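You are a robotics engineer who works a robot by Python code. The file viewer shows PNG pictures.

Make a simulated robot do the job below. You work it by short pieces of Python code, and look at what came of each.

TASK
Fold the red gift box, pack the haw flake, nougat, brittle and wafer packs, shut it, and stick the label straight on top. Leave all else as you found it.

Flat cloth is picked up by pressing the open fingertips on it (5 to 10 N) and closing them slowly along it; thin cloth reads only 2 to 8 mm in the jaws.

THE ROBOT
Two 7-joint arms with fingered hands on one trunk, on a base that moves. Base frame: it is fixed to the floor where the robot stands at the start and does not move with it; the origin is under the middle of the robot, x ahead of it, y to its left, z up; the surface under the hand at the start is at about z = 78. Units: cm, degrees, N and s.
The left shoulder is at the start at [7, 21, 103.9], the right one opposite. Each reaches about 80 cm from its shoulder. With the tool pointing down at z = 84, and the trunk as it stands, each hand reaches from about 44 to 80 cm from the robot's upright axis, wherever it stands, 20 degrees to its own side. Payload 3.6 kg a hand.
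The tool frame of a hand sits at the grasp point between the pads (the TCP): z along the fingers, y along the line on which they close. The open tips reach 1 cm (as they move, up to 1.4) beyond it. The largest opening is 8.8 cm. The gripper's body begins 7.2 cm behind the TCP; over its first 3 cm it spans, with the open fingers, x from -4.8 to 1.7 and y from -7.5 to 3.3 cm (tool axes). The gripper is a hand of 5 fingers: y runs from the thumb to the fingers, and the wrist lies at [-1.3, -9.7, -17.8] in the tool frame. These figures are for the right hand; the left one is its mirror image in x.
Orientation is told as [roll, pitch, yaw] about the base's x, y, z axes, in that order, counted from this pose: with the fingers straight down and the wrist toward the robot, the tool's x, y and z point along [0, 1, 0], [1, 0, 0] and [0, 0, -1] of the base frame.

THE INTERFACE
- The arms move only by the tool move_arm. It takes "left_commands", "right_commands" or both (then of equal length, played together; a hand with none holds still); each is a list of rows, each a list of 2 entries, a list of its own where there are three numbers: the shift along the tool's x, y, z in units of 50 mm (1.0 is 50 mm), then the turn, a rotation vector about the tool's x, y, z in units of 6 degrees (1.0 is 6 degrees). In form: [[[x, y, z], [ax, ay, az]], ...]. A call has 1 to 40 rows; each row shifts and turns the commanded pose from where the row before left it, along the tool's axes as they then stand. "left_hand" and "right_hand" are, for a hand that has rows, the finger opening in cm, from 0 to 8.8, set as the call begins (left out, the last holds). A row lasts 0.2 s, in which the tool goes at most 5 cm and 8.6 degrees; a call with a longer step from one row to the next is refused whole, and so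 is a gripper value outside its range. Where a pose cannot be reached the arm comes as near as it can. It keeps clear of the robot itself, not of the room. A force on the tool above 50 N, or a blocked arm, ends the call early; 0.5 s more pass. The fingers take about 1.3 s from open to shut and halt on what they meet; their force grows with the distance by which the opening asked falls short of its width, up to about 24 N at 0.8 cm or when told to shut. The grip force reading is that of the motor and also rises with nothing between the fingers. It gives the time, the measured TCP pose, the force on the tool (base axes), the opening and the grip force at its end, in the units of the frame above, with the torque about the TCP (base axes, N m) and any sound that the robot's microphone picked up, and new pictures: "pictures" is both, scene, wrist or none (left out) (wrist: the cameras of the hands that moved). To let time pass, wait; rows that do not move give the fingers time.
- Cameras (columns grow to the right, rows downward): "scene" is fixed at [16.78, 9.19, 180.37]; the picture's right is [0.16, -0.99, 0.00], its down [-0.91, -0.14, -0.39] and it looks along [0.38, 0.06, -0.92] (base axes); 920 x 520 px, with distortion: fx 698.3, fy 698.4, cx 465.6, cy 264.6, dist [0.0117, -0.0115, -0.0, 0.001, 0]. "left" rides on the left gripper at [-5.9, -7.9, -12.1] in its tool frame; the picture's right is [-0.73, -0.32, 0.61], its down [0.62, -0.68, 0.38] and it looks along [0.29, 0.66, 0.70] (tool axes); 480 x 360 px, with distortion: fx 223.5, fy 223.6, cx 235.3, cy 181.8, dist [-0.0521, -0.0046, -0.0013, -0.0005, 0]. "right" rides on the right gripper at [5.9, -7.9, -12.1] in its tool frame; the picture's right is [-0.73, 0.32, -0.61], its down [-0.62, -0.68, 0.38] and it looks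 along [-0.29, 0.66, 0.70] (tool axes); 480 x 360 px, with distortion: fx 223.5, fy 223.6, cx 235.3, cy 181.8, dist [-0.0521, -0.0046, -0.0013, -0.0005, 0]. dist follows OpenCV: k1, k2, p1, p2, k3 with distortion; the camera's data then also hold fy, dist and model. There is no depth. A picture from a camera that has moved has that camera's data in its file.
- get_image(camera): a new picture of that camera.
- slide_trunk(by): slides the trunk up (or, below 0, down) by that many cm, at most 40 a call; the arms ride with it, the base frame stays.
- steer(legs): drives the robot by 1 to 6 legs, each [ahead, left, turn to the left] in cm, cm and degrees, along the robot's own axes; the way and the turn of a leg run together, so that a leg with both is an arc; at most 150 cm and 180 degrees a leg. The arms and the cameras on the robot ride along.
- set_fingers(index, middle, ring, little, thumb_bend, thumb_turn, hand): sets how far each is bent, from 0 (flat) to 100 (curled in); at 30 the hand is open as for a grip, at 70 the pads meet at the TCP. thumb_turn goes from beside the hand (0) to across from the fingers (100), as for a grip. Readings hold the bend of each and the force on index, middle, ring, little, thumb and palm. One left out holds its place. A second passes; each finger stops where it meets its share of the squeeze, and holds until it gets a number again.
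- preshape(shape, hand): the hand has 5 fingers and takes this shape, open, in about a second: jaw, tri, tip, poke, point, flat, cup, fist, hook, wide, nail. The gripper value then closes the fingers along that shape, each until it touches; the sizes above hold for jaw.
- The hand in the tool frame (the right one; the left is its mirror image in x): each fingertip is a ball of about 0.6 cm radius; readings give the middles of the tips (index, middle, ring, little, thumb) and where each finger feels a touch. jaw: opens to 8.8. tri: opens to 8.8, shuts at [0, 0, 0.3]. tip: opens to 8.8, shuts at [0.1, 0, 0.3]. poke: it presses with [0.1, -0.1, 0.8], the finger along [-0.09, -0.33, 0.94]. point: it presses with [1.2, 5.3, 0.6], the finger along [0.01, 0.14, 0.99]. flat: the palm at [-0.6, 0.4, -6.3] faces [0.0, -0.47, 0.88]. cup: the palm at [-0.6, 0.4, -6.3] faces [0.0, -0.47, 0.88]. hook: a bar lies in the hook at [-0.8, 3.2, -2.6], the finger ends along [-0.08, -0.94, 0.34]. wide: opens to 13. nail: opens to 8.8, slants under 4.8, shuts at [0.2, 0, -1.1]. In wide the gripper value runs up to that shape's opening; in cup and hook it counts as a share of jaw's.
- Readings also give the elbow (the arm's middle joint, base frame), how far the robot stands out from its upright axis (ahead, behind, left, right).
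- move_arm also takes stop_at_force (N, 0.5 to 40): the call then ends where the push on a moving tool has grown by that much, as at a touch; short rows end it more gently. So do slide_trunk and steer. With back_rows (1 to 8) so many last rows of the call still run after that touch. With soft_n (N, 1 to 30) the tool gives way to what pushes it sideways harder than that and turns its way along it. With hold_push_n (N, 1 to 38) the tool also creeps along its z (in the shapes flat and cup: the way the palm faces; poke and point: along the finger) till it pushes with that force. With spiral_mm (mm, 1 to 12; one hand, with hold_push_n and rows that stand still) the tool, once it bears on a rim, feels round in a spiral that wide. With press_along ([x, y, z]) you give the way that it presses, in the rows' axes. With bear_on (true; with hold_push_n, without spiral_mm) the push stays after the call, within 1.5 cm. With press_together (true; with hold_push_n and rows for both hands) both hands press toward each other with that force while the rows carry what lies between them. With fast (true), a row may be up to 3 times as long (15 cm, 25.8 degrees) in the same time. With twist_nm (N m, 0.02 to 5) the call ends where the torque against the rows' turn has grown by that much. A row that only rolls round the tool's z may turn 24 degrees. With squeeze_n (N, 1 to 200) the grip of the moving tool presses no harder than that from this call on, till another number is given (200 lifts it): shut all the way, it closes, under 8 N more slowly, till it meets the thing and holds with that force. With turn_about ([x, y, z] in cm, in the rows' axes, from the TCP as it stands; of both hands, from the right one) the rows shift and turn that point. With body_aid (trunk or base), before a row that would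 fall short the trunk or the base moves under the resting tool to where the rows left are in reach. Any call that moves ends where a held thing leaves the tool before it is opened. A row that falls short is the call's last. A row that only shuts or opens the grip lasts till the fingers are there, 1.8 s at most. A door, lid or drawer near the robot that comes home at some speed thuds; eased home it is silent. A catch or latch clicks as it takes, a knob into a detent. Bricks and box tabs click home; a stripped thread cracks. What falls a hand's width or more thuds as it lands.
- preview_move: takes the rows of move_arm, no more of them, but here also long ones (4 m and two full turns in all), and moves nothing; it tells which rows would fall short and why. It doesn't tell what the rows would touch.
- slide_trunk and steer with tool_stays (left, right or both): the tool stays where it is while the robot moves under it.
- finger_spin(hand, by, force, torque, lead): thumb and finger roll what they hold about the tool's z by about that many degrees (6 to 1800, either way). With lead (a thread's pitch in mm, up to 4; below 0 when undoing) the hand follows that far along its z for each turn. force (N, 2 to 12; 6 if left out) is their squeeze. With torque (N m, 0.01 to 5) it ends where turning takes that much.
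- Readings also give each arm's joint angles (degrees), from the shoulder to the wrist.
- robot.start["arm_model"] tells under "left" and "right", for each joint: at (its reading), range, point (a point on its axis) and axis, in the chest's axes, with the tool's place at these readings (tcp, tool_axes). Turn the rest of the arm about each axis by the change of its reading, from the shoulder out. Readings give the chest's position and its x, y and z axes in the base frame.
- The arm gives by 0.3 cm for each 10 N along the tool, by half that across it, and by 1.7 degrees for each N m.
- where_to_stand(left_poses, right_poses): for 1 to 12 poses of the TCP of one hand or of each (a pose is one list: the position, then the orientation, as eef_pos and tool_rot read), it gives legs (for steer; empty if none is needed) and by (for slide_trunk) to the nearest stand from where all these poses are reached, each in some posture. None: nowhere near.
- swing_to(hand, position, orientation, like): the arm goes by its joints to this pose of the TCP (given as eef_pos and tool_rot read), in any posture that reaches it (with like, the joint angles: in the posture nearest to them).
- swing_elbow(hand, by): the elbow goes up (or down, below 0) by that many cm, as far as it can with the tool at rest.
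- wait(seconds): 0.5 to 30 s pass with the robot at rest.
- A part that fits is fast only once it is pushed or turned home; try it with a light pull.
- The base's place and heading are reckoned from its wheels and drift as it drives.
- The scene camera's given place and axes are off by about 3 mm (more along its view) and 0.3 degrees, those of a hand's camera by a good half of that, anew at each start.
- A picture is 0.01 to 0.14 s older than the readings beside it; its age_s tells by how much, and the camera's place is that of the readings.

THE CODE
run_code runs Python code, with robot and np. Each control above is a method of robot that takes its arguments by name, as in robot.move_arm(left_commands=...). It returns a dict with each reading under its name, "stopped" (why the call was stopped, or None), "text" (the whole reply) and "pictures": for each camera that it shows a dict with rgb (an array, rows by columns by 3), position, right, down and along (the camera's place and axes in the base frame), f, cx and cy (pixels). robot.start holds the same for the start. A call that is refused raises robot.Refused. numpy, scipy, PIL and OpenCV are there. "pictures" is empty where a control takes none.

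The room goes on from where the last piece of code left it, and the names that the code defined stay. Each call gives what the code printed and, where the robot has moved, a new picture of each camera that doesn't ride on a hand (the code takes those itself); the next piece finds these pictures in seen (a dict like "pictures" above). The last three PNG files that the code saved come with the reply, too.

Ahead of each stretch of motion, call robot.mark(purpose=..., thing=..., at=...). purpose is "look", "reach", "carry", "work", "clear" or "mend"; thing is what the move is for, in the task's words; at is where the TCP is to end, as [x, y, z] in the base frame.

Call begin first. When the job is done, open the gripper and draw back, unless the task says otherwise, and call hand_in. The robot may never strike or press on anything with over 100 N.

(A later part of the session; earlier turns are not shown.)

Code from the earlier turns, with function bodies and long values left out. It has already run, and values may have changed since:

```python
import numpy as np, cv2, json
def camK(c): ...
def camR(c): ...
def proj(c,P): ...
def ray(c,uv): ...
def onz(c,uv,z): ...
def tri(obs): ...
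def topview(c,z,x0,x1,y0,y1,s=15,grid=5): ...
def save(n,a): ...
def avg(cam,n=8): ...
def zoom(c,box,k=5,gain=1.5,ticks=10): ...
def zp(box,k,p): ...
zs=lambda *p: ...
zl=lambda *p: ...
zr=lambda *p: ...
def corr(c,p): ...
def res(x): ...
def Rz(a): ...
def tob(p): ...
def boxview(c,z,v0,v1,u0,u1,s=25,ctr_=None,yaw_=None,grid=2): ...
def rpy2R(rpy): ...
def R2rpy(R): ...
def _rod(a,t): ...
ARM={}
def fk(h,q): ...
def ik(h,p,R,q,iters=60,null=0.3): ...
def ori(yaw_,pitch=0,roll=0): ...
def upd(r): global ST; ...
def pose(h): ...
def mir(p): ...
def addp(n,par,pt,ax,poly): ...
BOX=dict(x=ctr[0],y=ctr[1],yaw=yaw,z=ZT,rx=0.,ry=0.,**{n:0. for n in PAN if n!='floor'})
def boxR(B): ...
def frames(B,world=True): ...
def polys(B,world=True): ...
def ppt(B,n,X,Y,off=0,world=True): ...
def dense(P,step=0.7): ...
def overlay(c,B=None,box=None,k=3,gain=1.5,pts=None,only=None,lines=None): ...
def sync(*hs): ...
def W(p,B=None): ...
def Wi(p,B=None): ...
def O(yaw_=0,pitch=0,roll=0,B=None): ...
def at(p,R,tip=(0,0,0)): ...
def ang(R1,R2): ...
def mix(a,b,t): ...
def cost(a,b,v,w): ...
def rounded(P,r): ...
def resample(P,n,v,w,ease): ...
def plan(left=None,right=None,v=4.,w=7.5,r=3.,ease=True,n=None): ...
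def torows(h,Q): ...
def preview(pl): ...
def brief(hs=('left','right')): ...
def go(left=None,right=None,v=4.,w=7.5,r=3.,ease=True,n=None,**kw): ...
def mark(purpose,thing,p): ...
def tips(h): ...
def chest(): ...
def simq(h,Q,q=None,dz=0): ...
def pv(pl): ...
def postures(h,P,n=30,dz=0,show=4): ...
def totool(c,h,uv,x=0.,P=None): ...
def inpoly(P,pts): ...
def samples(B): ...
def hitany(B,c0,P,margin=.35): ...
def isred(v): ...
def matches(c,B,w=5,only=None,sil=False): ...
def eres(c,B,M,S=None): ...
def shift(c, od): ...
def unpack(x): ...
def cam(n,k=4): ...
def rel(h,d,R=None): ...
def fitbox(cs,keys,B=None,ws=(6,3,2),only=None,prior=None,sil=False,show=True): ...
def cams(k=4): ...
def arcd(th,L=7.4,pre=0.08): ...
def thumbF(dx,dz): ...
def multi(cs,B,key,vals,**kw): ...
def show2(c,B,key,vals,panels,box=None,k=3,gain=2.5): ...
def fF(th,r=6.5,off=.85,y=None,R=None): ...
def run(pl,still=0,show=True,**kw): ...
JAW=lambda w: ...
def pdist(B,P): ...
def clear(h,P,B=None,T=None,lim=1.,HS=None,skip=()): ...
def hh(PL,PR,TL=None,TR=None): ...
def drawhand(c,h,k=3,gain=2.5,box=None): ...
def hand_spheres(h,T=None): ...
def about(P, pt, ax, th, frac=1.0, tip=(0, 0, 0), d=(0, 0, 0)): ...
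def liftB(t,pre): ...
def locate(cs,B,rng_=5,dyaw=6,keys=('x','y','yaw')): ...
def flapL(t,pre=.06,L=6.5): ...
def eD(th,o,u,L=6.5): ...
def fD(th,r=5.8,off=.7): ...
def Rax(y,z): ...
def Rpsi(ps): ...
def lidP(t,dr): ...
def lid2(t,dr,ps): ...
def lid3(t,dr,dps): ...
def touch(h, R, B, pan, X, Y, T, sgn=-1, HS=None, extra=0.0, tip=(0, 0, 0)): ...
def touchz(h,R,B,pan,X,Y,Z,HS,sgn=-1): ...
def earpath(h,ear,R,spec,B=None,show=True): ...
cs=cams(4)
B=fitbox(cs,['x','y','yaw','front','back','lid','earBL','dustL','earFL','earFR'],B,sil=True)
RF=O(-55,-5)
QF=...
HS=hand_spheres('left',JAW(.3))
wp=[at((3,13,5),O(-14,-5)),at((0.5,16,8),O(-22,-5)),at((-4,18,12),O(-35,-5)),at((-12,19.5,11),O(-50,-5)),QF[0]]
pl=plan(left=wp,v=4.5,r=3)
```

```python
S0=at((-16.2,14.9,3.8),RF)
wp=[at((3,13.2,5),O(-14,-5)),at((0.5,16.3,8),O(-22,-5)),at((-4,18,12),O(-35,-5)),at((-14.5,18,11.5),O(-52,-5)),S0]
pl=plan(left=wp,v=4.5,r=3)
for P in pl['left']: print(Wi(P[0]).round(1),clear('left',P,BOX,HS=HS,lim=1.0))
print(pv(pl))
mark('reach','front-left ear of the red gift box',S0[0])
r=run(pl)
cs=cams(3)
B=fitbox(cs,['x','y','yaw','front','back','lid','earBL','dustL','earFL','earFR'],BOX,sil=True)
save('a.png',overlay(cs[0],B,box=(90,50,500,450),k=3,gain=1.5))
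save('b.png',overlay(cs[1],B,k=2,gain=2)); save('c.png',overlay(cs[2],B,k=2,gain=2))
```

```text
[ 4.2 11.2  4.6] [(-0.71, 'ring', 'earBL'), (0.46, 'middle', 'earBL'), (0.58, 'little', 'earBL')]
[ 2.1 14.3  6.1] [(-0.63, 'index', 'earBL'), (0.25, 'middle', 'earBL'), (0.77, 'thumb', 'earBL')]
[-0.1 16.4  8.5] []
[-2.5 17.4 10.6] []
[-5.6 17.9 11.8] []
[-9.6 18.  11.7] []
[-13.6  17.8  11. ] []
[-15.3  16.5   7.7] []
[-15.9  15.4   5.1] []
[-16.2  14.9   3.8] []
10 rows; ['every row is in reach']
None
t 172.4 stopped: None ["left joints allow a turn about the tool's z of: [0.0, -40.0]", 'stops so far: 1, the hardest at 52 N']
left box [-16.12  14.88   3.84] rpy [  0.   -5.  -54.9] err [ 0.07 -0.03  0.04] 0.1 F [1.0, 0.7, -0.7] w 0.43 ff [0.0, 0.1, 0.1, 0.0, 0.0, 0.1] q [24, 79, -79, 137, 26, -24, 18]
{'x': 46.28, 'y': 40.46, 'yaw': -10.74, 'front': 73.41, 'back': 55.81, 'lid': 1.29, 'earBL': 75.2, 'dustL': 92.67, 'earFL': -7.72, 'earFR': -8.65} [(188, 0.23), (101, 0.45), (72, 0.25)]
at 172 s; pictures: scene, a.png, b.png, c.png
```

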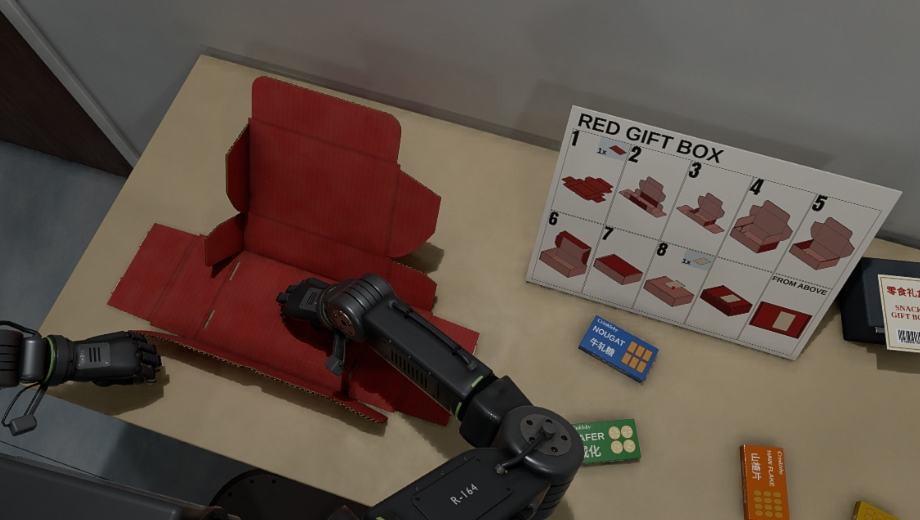

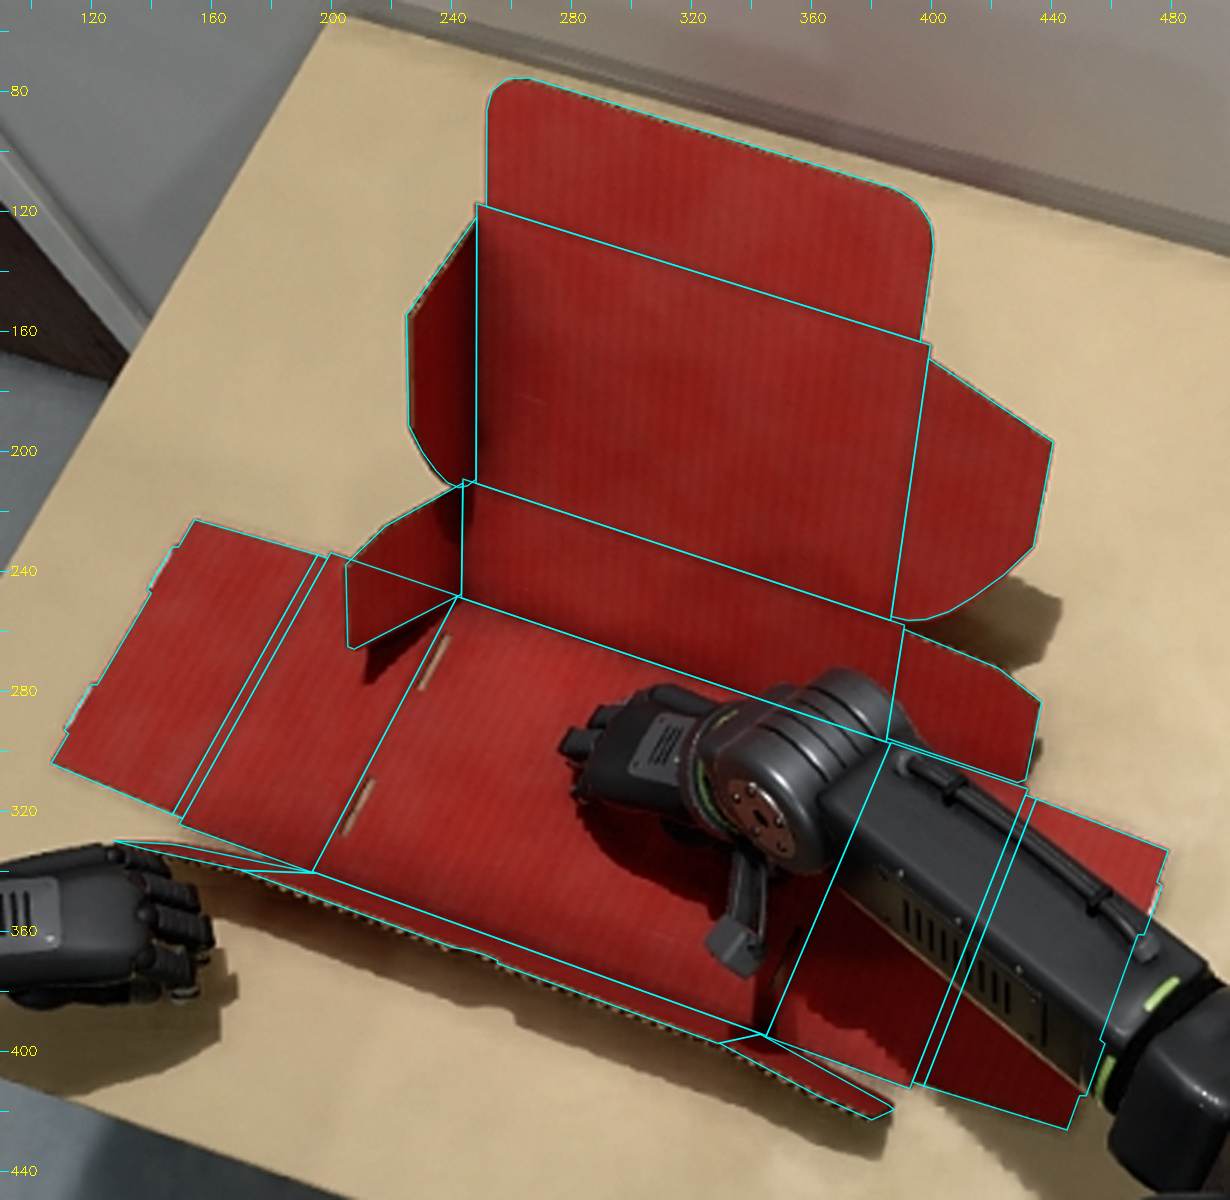

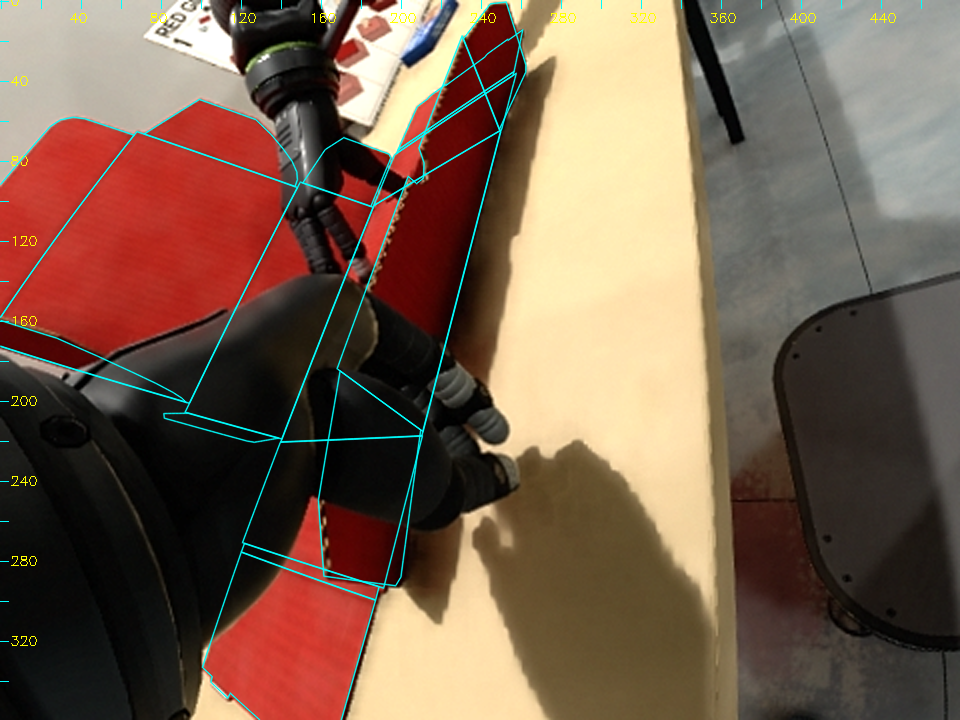

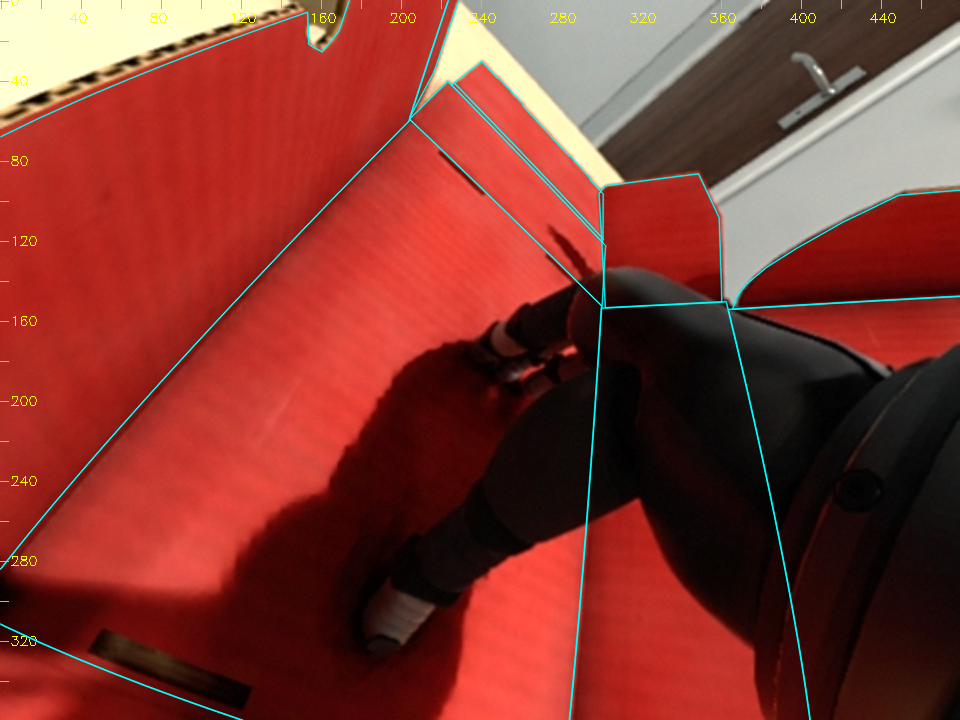

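```python
BOX.update(B)
QF=earpath('left','earFL',RF,[(0,3.8,4.4),(25,4,4.2),(45,4.2,4.3),(65,4.4,4.6),(85,4.6,5),(105,4.6,4.9),(120,4.5,5.2),(135,4.3,5.5),(147,4.1,5.5)],{**BOX,'front':74},show=False)
pl=plan(left=QF,v=2.2,r=1)
print(pv(pl),[Wi(P[0]).round(1).tolist() for P in pl['left']])
mark('work','front-left ear of the red gift box',QF[-1][0])
r=run(pl)
cs=cams(3)
B=fitbox(cs,['x','y','yaw','front','back','lid','earBL','dustL','earFL','earFR'],{**BOX,'earFL':142,'front':70},sil=True)
save('a.png',overlay(cs[0],B,box=(90,50,500,450),k=3,gain=1.5))
save('b.png',overlay(cs[1],B,k=2,gain=2)); save('c.png',overlay(cs[2],B,k=2,gain=2.5))
```

```text
12 rows; ['every row is in reach']
None [[-15.5, 15.5, 3.8], [-14.0, 16.8, 3.8], [-12.2, 17.6, 3.9], [-10.3, 18.0, 4.1], [-8.3, 17.8, 4.2], [-6.5, 17.1, 4.4], [-5.0, 15.9, 4.6], [-4.2, 14.1, 4.6], [-4.0, 12.1, 4.5], [-4.2, 10.2, 4.4], [-4.8, 9.0, 4.2], [-5.2, 8.4, 4.1]]
t 175.6 stopped: None ["left joints allow a turn about the tool's z of: [240.0, -60.0]", 'stops so far: 1, the hardest at 52 N']
left box [-5.17  8.23  4.23] rpy [  0.1  -5.2 -55. ] err [-0.04 -0.19  0.13] 0.2 F [-1.3, -0.1, 1.8] w 0.51 ff [0.0, 0.0, 2.1, 0.0, 0.0, 0.0] q [40, 57, -79, 124, 42, -37, 12]
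{'x': 47.47, 'y': 37.61, 'yaw': -19.67, 'front': 42.21, 'back': 54.84, 'lid': 1.1, 'earBL': 72.52, 'dustL': 93.2, 'earFL': 142.0, 'earFR': -0.81} [(149, 0.42), (107, 0.28), (25, 0.33)]
at 176 s; pictures: scene, a.png, b.png, c.png
```

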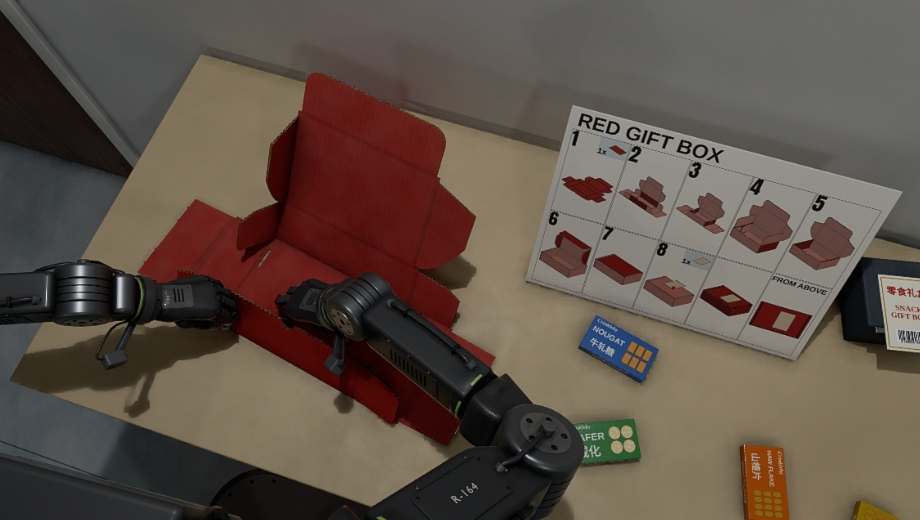

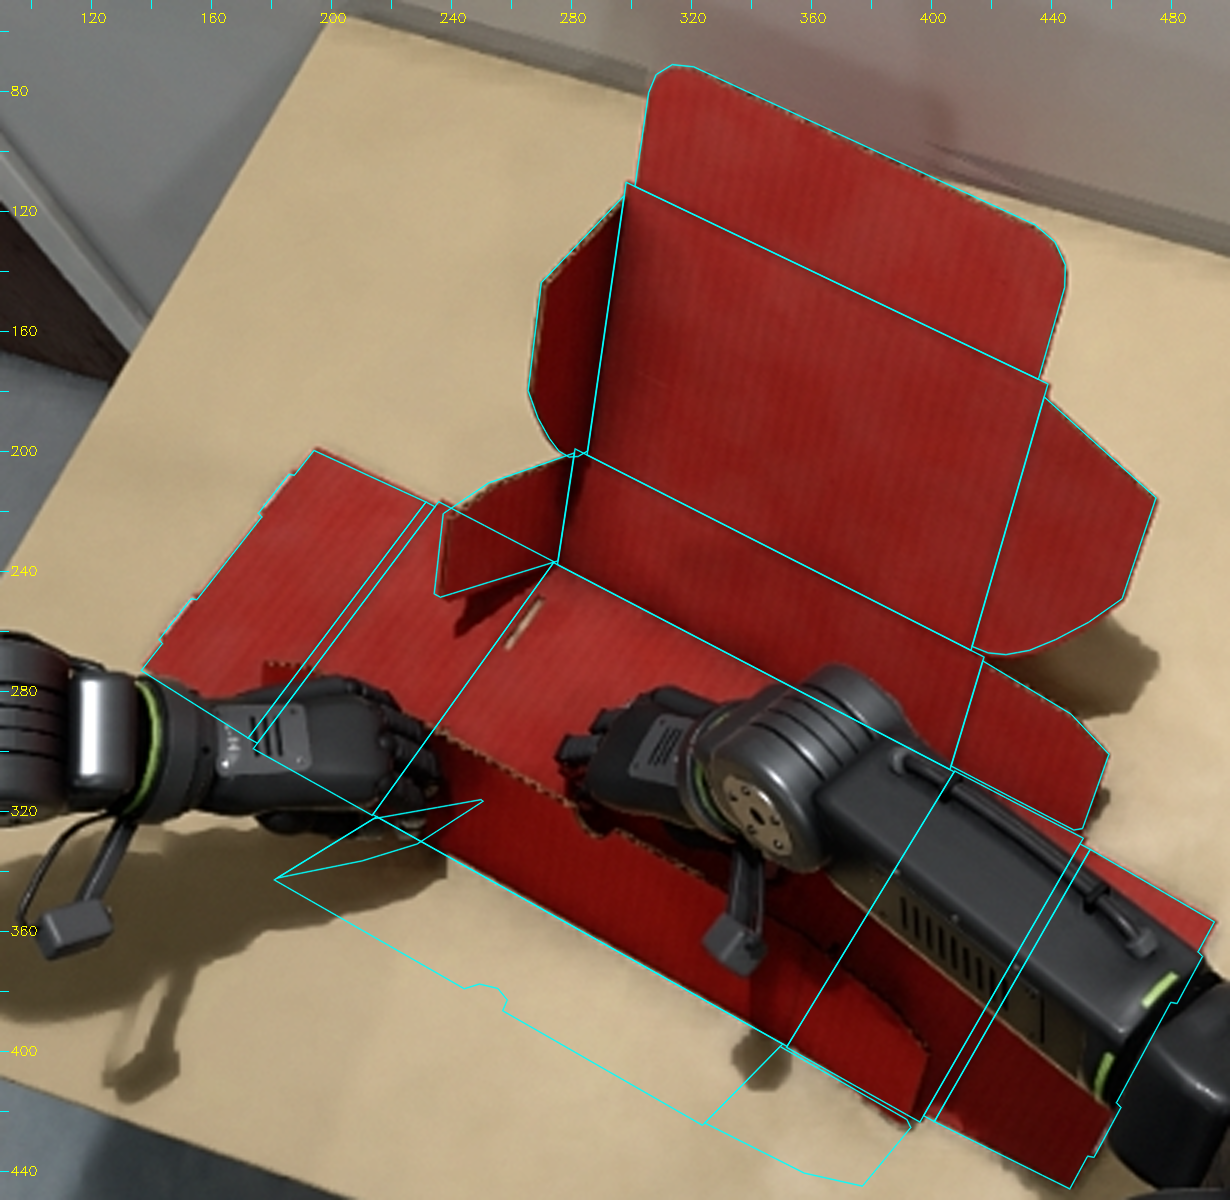

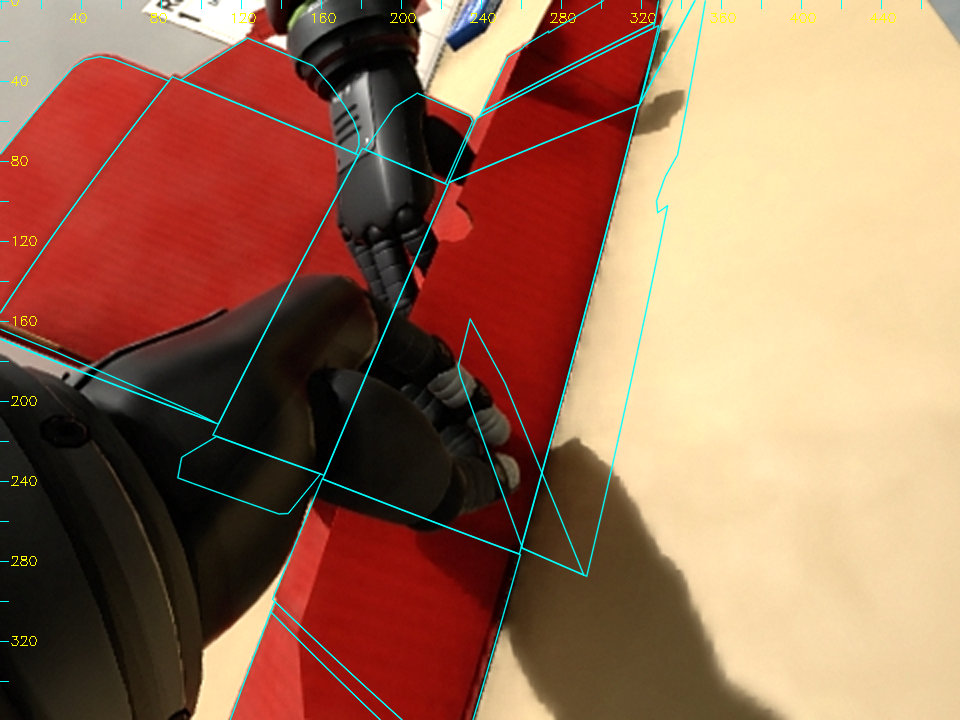

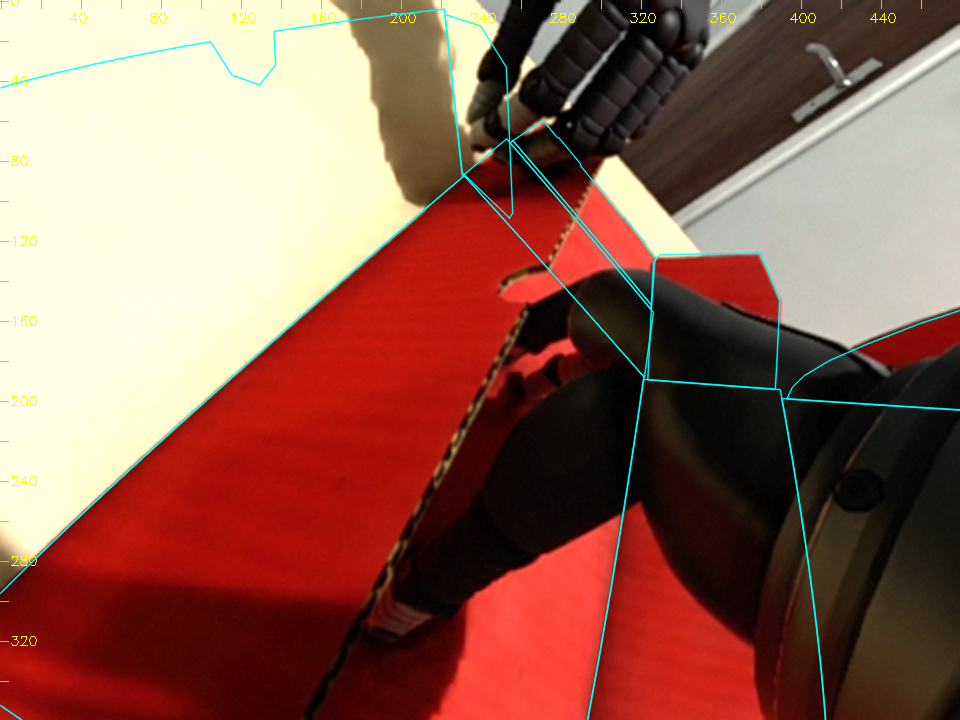

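```python
best=None
for f0 in(115,125,135):
  for e0 in(-10,5,20):
    Bt=fitbox(cs,['x','y','yaw','front','back','lid','earBL','dustL','earFL','earFR'],{**B,'front':f0,'earFL':e0,'earFR':-3,'earBL':75},sil=True,ws=(8,5,3,2))
B2=fitbox(cs,['x','y','yaw','front','back','lid','earBL','dustL','earFL','earFR'],{**B,'front':125,'earFL':5,'earFR':-3,'earBL':75},sil=True,ws=(8,5,3,2))
save('a.png',overlay(cs[0],B2,box=(110,50,520,450),k=3,gain=1.5))
save('b.png',overlay(cs[1],B2,k=2,gain=2)); save('c.png',overlay(cs[2],B2,k=2,gain=2.5))
brief(); print(r['text'])
```

```text
{'x': 47.47, 'y': 37.5, 'yaw': -19.79, 'front': 123.25, 'back': 55.76, 'lid': 0.16, 'earBL': 73.92, 'dustL': 92.36, 'earFL': -11.68, 'earFR': -6.98} [(205, 0.41), (139, 0.61), (74, 0.42)]
{'x': 47.46, 'y': 37.49, 'yaw': -19.78, 'front': 123.43, 'back': 55.74, 'lid': 0.18, 'earBL': 73.89, 'dustL': 92.36, 'earFL': 31.11, 'earFR': -7.1} [(205, 0.41), (139, 0.61), (76, 0.4)]
{'x': 47.47, 'y': 37.49, 'yaw': -19.76, 'front': 104.07, 'back': 55.77, 'lid': 0.16, 'earBL': 73.87, 'dustL': 92.38, 'earFL': 30.12, 'earFR': -4.92} [(204, 0.42), (141, 0.55), (77, 0.43)]
{'x': 47.47, 'y': 37.5, 'yaw': -19.79, 'front': 123.27, 'back': 55.76, 'lid': 0.16, 'earBL': 73.91, 'dustL': 92.36, 'earFL': -11.69, 'earFR': -7.03} [(205, 0.41), (139, 0.62), (74, 0.42)]
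{'x': 47.46, 'y': 37.49, 'yaw': -19.77, 'front': 123.53, 'back': 55.74, 'lid': 0.19, 'earBL': 73.88, 'dustL': 92.36, 'earFL': 43.5, 'earFR': -7.06} [(205, 0.4), (139, 0.6), (77, 0.42)]
{'x': 47.46, 'y': 37.49, 'yaw': -19.78, 'front': 123.17, 'back': 55.75, 'lid': 0.18, 'earBL': 73.9, 'dustL': 92.36, 'earFL': 18.54, 'earFR': -7.03} [(205, 0.41), (139, 0.62), (80, 0.4)]
{'x': 47.46, 'y': 37.49, 'yaw': -19.78, 'front': 123.36, 'back': 55.75, 'lid': 0.18, 'earBL': 73.9, 'dustL': 92.36, 'earFL': -0.98, 'earFR': -7.01} [(205, 0.41), (139, 0.62), (83, 0.38)]
{'x': 47.46, 'y': 37.49, 'yaw': -19.78, 'front': 123.43, 'back': 55.75, 'lid': 0.18, 'earBL': 73.89, 'dustL': 92.36, 'earFL': 31.11, 'earFR': -7.08} [(205, 0.41), (139, 0.61), (76, 0.4)]
{'x': 47.46, 'y': 37.49, 'yaw': -19.78, 'front': 133.34, 'back': 55.74, 'lid': 0.19, 'earBL': 73.89, 'dustL': 92.36, 'earFL': 20.0, 'earFR': -8.97} [(205, 0.4), (139, 0.64), (75, 0.42)]
{'x': 47.46, 'y': 37.49, 'yaw': -19.77, 'front': 123.53, 'back': 55.74, 'lid': 0.19, 'earBL': 73.88, 'dustL': 92.36, 'earFL': 43.5, 'earFR': -7.06} [(205, 0.4), (139, 0.6), (77, 0.42)]
left box [-5.17  8.23  4.23] rpy [  0.1  -5.2 -55. ] err [-0.04 -0.19  0.13] 0.2 F [-1.3, -0.1, 1.8] w 0.51 ff [0.0, 0.0, 2.1, 0.0, 0.0, 0.0] q [40, 57, -79, 124, 42, -37, 12]
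right box [ 0.11 -4.17  0.8 ] rpy [-0.4 -1.4 85.5] err [-0.1   0.17 -0.12] 0.7 F [-0.1, -0.9, 10.2] w 8.8 ff [0.0, 5.4, 0.0, 0.1, 5.3, 0.0] q [44, 38, -78, 103, 66, -44, -23]
time: 175.6
left_eef_pos: [42.74, 49.51, 82.43]
left_tool_rot: [0.1, -5.2, -65.7]
left_contact_force: [-1.3, -0.1, 1.8]
left_torque: [0.0, -0.06, -0.01]
left_grip_width: 0.51
left_gripper_force: 0.1
left_shape: jaw
left_bend: [69.0, 68.0, 64.0, 69.0, 68.0, 100.0]
left_finger forces: [0.0, 0.0, 2.1, 0.0, 0.0, 0.0]
left_fingertips: [[-0.53, 0.78, 0.29], [0.84, 0.73, 0.29], [2.31, 1.21, 0.11], [3.64, 0.97, -0.97], [0.01, -0.84, 0.24]]
left_touch: [-, -, [2.73, 1.71, 0.39], -, -]
left_joint angles: [39.9, 57.4, -79.2, 123.8, 41.6, -37.0, 12.1]
left_elbow: [28.97, 86.62, 107.09]
right_eef_pos: [45.61, 36.34, 79.0]
right_tool_rot: [-0.4, -1.4, 74.8]
right_contact_force: [-0.1, -0.9, 10.2]
right_still pressing with: 15
right_torque: [-0.01, -0.05, 0.05]
right_grip_width: 8.8
right_gripper_force: 0.1
right_shape: jaw
right_bend: [30.0, 26.0, 30.0, 30.0, 26.0, 97.0]
right_finger forces: [0.0, 5.4, 0.0, 0.1, 5.3, 0.0]
right_fingertips: [[0.48, 4.92, 0.2], [-0.42, 5.55, 0.21], [-2.25, 5.05, 0.02], [-3.61, 4.85, -1.63], [-0.11, -5.19, 0.1]]
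right_touch: [-, [-0.56, 5.94, 0.88], -, -, [-0.08, -5.24, 0.51]]
right_joint angles: [44.1, 38.5, -78.0, 102.7, 65.7, -44.1, -23.4]
right_elbow: [27.46, 3.31, 102.97]
left joints allow a turn about the tool's z of: [240.0, -60.0]
trunk travel left (down, up): [-74.5, 19.5]
robot x, y, heading: [5.19, 43.17, -4.9]
stands out: [46.2, 26.7, 51.9, 44.8]
chest position: [5.46, 43.1, 121.0]
chest axes: [[0.9961, -0.0885, -0.0007], [0.0885, 0.9961, 0.0], [0.0007, 0.0, 1.0]]
stops so far: 1, the hardest at 52 N
at 176 s; pictures: a.png, b.png, c.png
```

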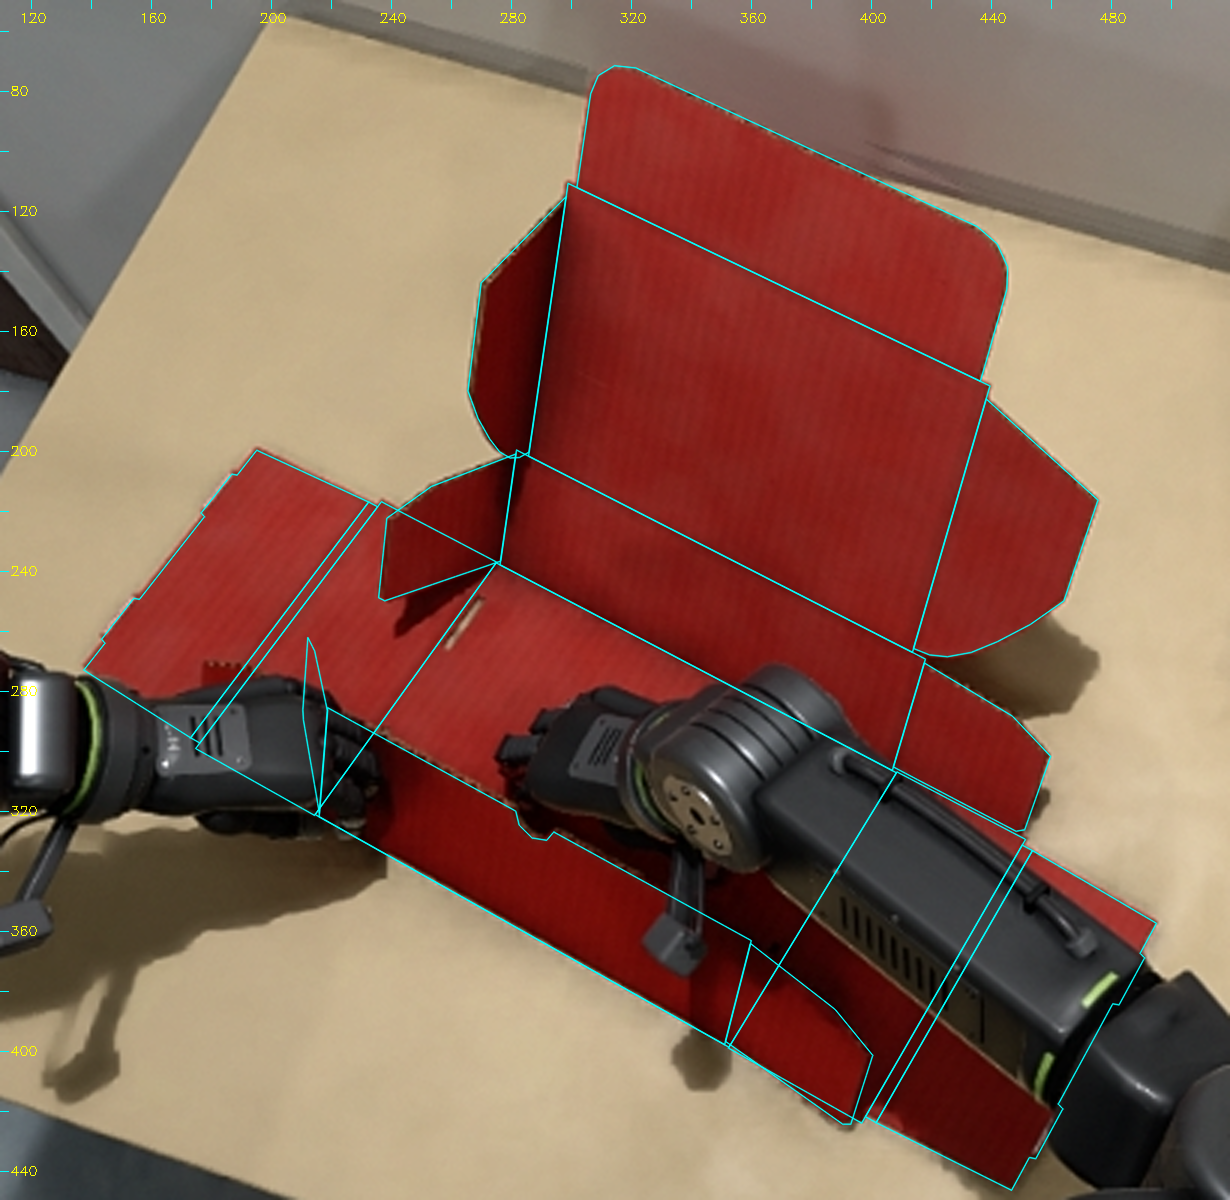

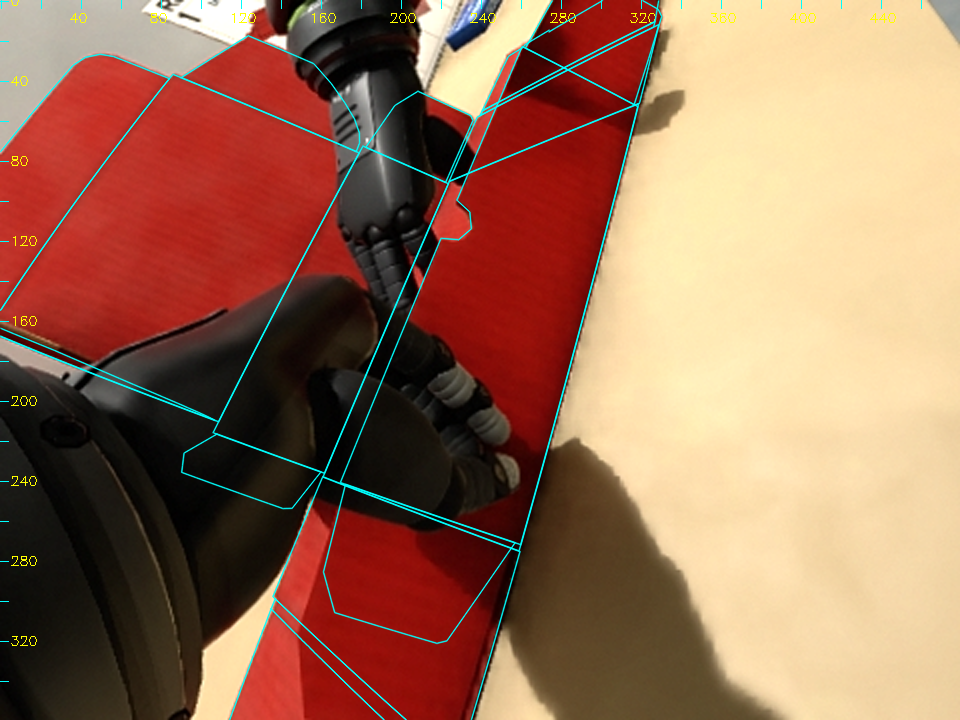

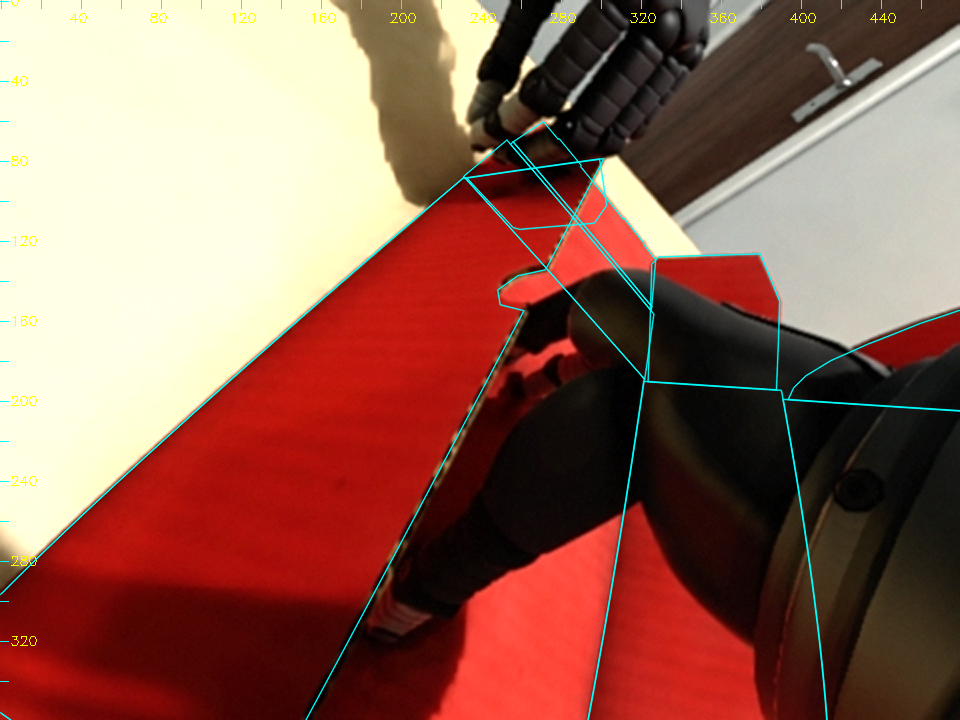

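```python
BOX.update(B2); BOX['earFL']=-5.; BOX['earFR']=-7.; BOX['earBL']=74.
Bn={**BOX,'front':73}
brief()
for h in('left','right'):
    c,Rc=chest(); print(h,'shoulder',Wi(c+Rc@np.array(ARM[h]['pt'][0]) if 'pt' in ARM[h] else c).round(1))
def wallpose(th,Y,s,yaw=0,B=None): return at((-8.1-s*np.cos(np.radians(th)),Y,.085+s*np.sin(np.radians(th))),O(yaw,th-90))
for Y in(-4,-6,-8):
  for th in(73,88):
    P=wallpose(th,Y,5); print(Y,th); postures('right',P,n=20,show=2)
Pw=wallpose(73,-6,10.5)
wp=[at((-1.4,-2.5,9),O(88,-3)),at((-5,-5,12.5),O(45,-10)),Pw]
pl=plan(right=wp,v=4.5)
for (q,e,m,J),P in zip(simq('right',pl['right']+[wallpose(73,-6,s) for s in(8,5)]+[wallpose(88,-6,5)]),pl['right']+[wallpose(73,-6,s) for s in(8,5)]+[wallpose(88,-6,5)]): print(Wi(P[0]).round(1),q.round().astype(int).tolist(),round(e,2),round(m,1),Wi(J[3]).round(),clear('right',P,Bn,T=JAW(4),lim=1))
print(pv(pl))
```

```text
left box [-8.51  9.71  4.23] rpy [  0.1  -5.2 -45.9] err [-0.04 -0.19  0.13] 0.2 F [-1.3, -0.1, 1.8] w 0.51 ff [0.0, 0.0, 2.1, 0.0, 0.0, 0.0] q [40, 57, -79, 124, 42, -37, 12]
right box [-1.35 -1.71  0.8 ] rpy [-0.4 -1.4 94.6] err [-0.1   0.17 -0.12] 0.7 F [-0.1, -0.9, 10.2] w 8.8 ff [0.0, 5.4, 0.0, 0.1, 5.3, 0.0] q [44, 38, -78, 103, 66, -44, -23]
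left shoulder [-38.4   6.4  42.8]
right shoulder [-31.2 -21.1  42.8]
-4 73
   17 [-31, -5, -41, 124, -63, -64, 50] elbow [-44. -27.  16.] wrist [-24.  -5.  19.]
-4 88
   1 [-22, -10, -36, 127, 135, 80, -145] elbow [-40. -23.  14.] wrist [-19.  -5.  23.]
   0 [-22, -9, -37, 127, -45, -81, 36] elbow [-40. -24.  14.] wrist [-19.  -5.  23.]
-6 73
   17 [-32, -2, -40, 127, 119, 64, -130] elbow [-44. -28.  16.] wrist [-24.  -7.  19.]
   17 [-33, -3, -39, 127, -61, -63, 49] elbow [-44. -28.  16.] wrist [-24.  -7.  19.]
-6 88
   3 [-32, -20, -28, 130, -46, -69, 22] elbow [-45. -19.  17.] wrist [-19.  -7.  23.]
   0 [99, -7, -145, 130, -138, 81, -12] elbow [ -1. -15.  45.] wrist [-19.  -7.  23.]
-8 73
   14 [-33, 1, -38, 130, 121, 63, -130] elbow [-44. -30.  16.] wrist [-24.  -9.  19.]
   14 [-34, 0, -37, 130, -59, -62, 49] elbow [-45. -30.  16.] wrist [-24.  -9.  19.]
-8 88
   7 [-31, -16, -27, 132, -43, -71, 23] elbow [-44. -22.  16.] wrist [-19.  -9.  23.]
   6 [-29, -11, -29, 132, 138, 75, -152] elbow [-43. -24.  15.] wrist [-19.  -9.  23.]
[-1.3 -2.   3. ] [45, 40, -76, 107, 64, -46, -19] 0.0 35.3 [ -7. -40.  25.] []
[-1.4 -2.4  7.1] [47, 43, -75, 114, 62, -49, -9] 0.0 29.7 [ -7. -41.  27.] []
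[-1.9 -2.8  9. ] [47, 46, -75, 120, 54, -49, 4] 0.0 23.6 [ -7. -43.  27.] []
[-2.5 -3.2  9.9] [46, 48, -74, 125, 45, -51, 16] 0.0 18.6 [ -8. -43.  28.] []
[-3.  -3.6 10.6] [45, 49, -75, 130, 36, -54, 28] 0.0 14.3 [ -8. -44.  28.] []
[-3.6 -4.  11.1] [46, 49, -78, 134, 27, -57, 41] 0.0 10.5 [ -8. -44.  28.] []
[-4.2 -4.4 11.5] [50, 49, -84, 137, 18, -62, 54] 0.0 7.1 [ -7. -44.  29.] []
[-4.9 -4.7 11.8] [60, 48, -98, 140, 10, -67, 71] 0.0 4.3 [ -5. -43.  31.] []
[-5.7 -5.  11.9] [74, 42, -115, 142, 6, -75, 91] 0.0 2.3 [ -2. -40.  35.] []
[-6.5 -5.2 11.8] [97, 22, -139, 143, 8, -81, 125] 1.01 0.0 [  1. -30.  44.] []
[-7.4 -5.4 11.5] [110, -5, -147, 143, 19, -81, 158] 4.4 0.0 [ -2. -16.  51.] []
[-8.3 -5.5 11.2] [113, -18, -147, 142, 31, -81, 172] 4.96 0.0 [ -6. -10.  52.] []
[-9.3 -5.7 10.9] [111, -21, -147, 141, 39, -81, 172] 5.4 0.0 [-6. -9. 51.] []
[-10.2  -5.8  10.5] [110, -23, -145, 139, 48, -81, 172] 7.33 0.0 [-7. -8. 50.] []
[-10.8  -5.9  10.3] [108, -23, -143, 138, 53, -81, 172] 8.27 0.0 [-7. -8. 49.] []
[-11.2  -6.   10.1] [108, -23, -142, 137, 55, -81, 172] 8.67 0.0 [-7. -8. 49.] []
[-10.4  -6.    7.7] [103, -23, -146, 133, 52, -81, 172] 9.1 0.0 [-6. -8. 47.] []
[-9.6 -6.   4.9] [97, -23, -147, 128, 48, -81, 172] 11.05 0.0 [-6. -8. 44.] []
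[-8.3 -6.   5.1] [99, -7, -145, 130, 42, -81, 168] 0.02 0.0 [ -1. -15.  45.] [(0.26, 'thumb', 'front')]
16 rows; ['every row is in reach']
None
at 176 s; pictures: scene
```

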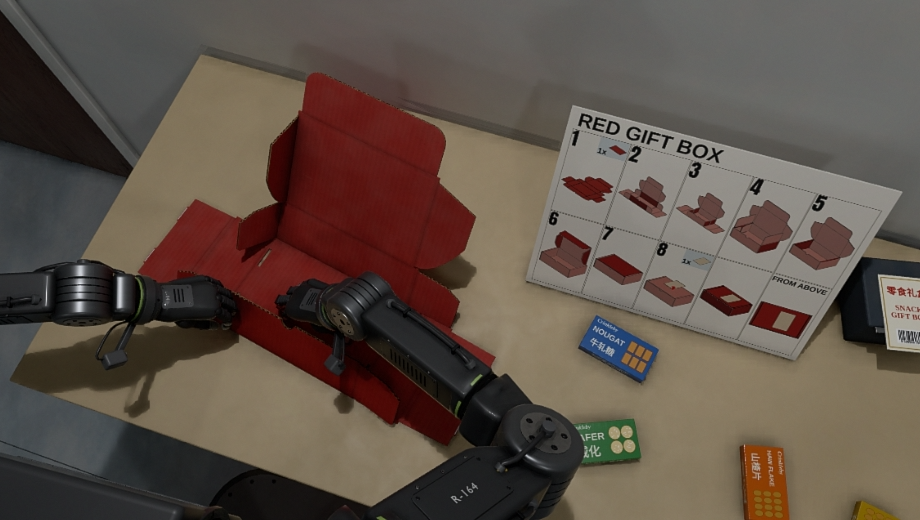

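```python
HSr=hand_spheres('right',JAW(8.8)); N_,C_,R_=HSr
for X in(-6.2,-6.5,-6.8):
    P=at((X,-4.5,1.0),O(90,-1))
    print(X,[(th,clear('right',P,{**BOX,'front':th},HS=HSr,lim=.4,skip=('floor','table'))) for th in(80,84,88)])
N_,C_,R_=HSr
for n in sorted(set(N_)):
    m=N_==n; print(n,m.sum(),C_[m].min(0).round(1),C_[m].max(0).round(1),R_[m].min().round(2),R_[m].max().round(2))
RF=O(-50,-5); HS=hand_spheres('left',JAW(.3))
spec=[(-22,3.8,4.8,73),(0,3.8,4.8,78),(25,4,4.6,85),(45,4.2,4.4,85),(65,4.4,4.5,85),(85,4.6,4.7,82),(105,4.6,4.6,76),(120,4.5,4.8,70),(135,4.3,5.2,66),(147,4.1,5.3,64)]
QF=[earpath('left','earFL',RF,[s[:3]],{**BOX,'front':s[3]})[0] for s in spec]
```

```text
-6.2 [(80, []), (84, []), (88, [(0.26, 'palm', 'front'), (0.37, 'index', 'front')])]
-6.5 [(80, []), (84, []), (88, [(0.04, 'palm', 'front'), (0.07, 'index', 'front')])]
-6.8 [(80, [(0.22, 'index', 'front')]), (84, [(0.18, 'index', 'front'), (0.22, 'palm', 'front')]), (88, [(-0.23, 'index', 'front'), (-0.14, 'palm', 'front'), (0.22, 'thumbbase', 'front')])]
cam 11 [  1.8  -8.9 -13.4] [  6.3  -6.6 -12.1] 0.8 1.6
flange 2 [ -1.3  -6.5 -13.5] [ -1.3  -5.  -11.6] 3.1 3.1
index 17 [ 0.5  1.9 -7. ] [1.  5.  0.3] 0.6 0.75
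little 16 [-4.   1.6 -7.6] [-3.6  5.  -1.3] 0.6 0.75
middle 17 [-0.9  2.3 -7.1] [-0.7  5.   0.3] 0.6 0.75
palm 25 [ -4.   -3.4 -10.7] [ 1.   1.8 -7.4] 1.15 1.4
ring 17 [-2.4  2.1 -7.3] [-2.3  5.   0. ] 0.6 0.75
thumb 9 [ 0.  -5.1 -4.5] [ 0.  -4.4  0.2] 0.66 0.85
thumbbase 4 [ 0.  -4.4 -7.6] [ 0.  -2.9 -4.5] 1.05 1.35
wrist 1 [ -1.3  -9.8 -18. ] [ -1.3  -9.8 -18. ] 4.8 4.8
-22 [-15.8  14.7   3.8] ('little', 's', np.float64(7.3), 'rho', np.float64(4.3), 5.2) []
0 [-13.6  17.    3.8] ('little', 's', np.float64(6.6), 'rho', np.float64(6.2), 4.7) []
25 [-9.9 18.   4. ] ('ring', 's', np.float64(6.9), 'rho', np.float64(6.0), 3.7) []
45 [-7.6 17.6  4.2] ('middle', 's', np.float64(7.2), 'rho', np.float64(5.2), 3.2) []
65 [-5.6 16.9  4.4] ('index', 's', np.float64(6.8), 'rho', np.float64(4.6), 3.0) []
85 [-4.3 15.5  4.6] ('index', 's', np.float64(6.6), 'rho', np.float64(5.7), 2.8) []
105 [-4.2 13.3  4.6] ('index', 's', np.float64(6.0), 'rho', np.float64(6.4), 2.3) []
120 [-4.7 11.4  4.5] ('index', 's', np.float64(5.8), 'rho', np.float64(7.2), 1.8) []
135 [-5.3  9.8  4.3] ('index', 's', np.float64(2.4), 'rho', np.float64(5.4), 1.6) []
147 [-6.   8.7  4.1] ('index', 's', np.float64(2.4), 'rho', np.float64(5.7), 1.6) []
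at 176 s; pictures: none, as the robot has not moved
```

```python
for ro in(-4,4): print(ro,(Rz(BOX['yaw']).T@O(90,-1,ro))[:,2].round(3))
ro=4 if (Rz(BOX['yaw']).T@O(90,-1,4))[0,2]>0 else -4
Rh2=O(90,-1,ro)
P=at((-6.55,-4.5,1.0),Rh2)
print([(th,clear('right',P,{**BOX,'front':th},HS=HSr,lim=.4,skip=('floor','table'))) for th in(80,83,86)])
S0=at((-16.2,14.4,3.8),RF)
Ph=at((-6.55,-4.5,1.55),Rh2)
pl=plan(left=[at((-13,11.5,4.2),O(-48,-5)),S0],right=[at((-1.5,-1.9,3),O(93,-1)),at((-6.3,-4.4,3),Rh2),Ph],n=9,r=1.5)
for a,b in zip(pl['left'],pl['right']): print(Wi(a[0]).round(1),Wi(b[0]).round(1))
print(pv(pl))
print([ (q.round().astype(int).tolist(),round(m)) for q,e,m,J in simq('right',pl['right'])][-1])
print([ round(m) for q,e,m,J in simq('left',pl['left']+QF)])
```

```text
-4 [ 0.07   0.017 -0.997]
4 [-0.07   0.017 -0.997]
[(80, [(0.4, 'palm', 'front')]), (83, [(0.07, 'palm', 'front'), (0.21, 'index', 'front')]), (86, [(-0.21, 'palm', 'front'), (-0.18, 'index', 'front'), (0.27, 'thumbbase', 'front')])]
[-9.1 10.1  4.1] [-1.3 -1.9  1.5]
[-10.2  10.5   4.1] [-1.5 -1.9  2.5]
[-11.4  10.9   4.2] [-2.4 -2.4  3. ]
[-12.5  11.4   4.2] [-3.4 -2.9  3. ]
[-13.5  12.    4.1] [-4.4 -3.4  3. ]
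[-14.4  12.8   4. ] [-5.3 -3.9  3. ]
[-15.3  13.6   3.9] [-6.3 -4.4  2.6]
[-15.9  14.1   3.8] [-6.5 -4.5  1.9]
[-16.2  14.4   3.8] [-6.6 -4.5  1.5]
9 rows; ['every row is in reach']
None
([36, 45, -76, 119, 44, -47, -5], 25)
[20, 18, 17, 15, 15, 14, 14, 14, 13, 14, 19, 25, 29, 31, 32, 31, 29, 27, 26]
at 176 s; pictures: scene
```

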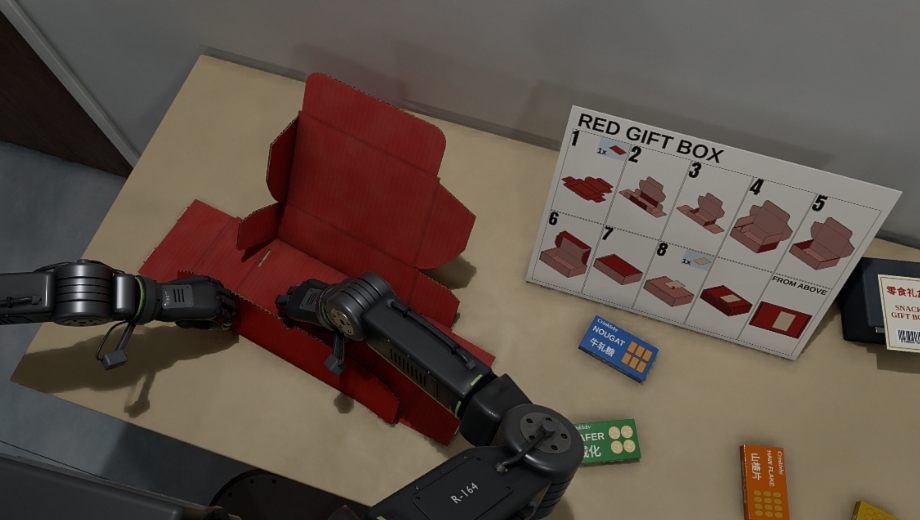

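```python
mark('mend','front-left ear of the red gift box',S0[0])
r=go(left=[at((-13,11.5,4.2),O(-48,-5)),S0],v=3,r=1.5)
cs=cams(2)
B=fitbox(cs,['x','y','yaw','front','back','lid','earBL','dustL','earFL','earFR'],{**BOX,'front':77},sil=True,ws=(8,5,3,2))
save('a.png',overlay(cs[0],B,box=(110,50,520,450),k=3,gain=1.5))
save('b.png',overlay(cs[1],B,k=2,gain=2)); save('c.png',overlay(cs[2],B,k=2,gain=2.5))
```

```text
t 177.7 stopped: None ["left joints allow a turn about the tool's z of: [0.0, -70.0]", 'stops so far: 1, the hardest at 52 N']
left box [-16.04  14.35   3.87] rpy [  0.   -5.3 -49.6] err [ 0.13 -0.1   0.07] 0.5 F [-0.4, -0.5, -0.2] w 0.44 ff [0.0, 0.1, 0.1, 0.1, 0.1, 0.1] q [36, 73, -84, 131, 44, -25, 3]
{'x': 47.51, 'y': 37.48, 'yaw': -19.86, 'front': 76.01, 'back': 55.35, 'lid': 0.95, 'earBL': 74.35, 'dustL': 92.07, 'earFL': 1.15, 'earFR': -7.49} [(178, 0.27), (104, 0.63), (56, 0.28)]
at 178 s; pictures: scene, a.png, b.png, c.png
```

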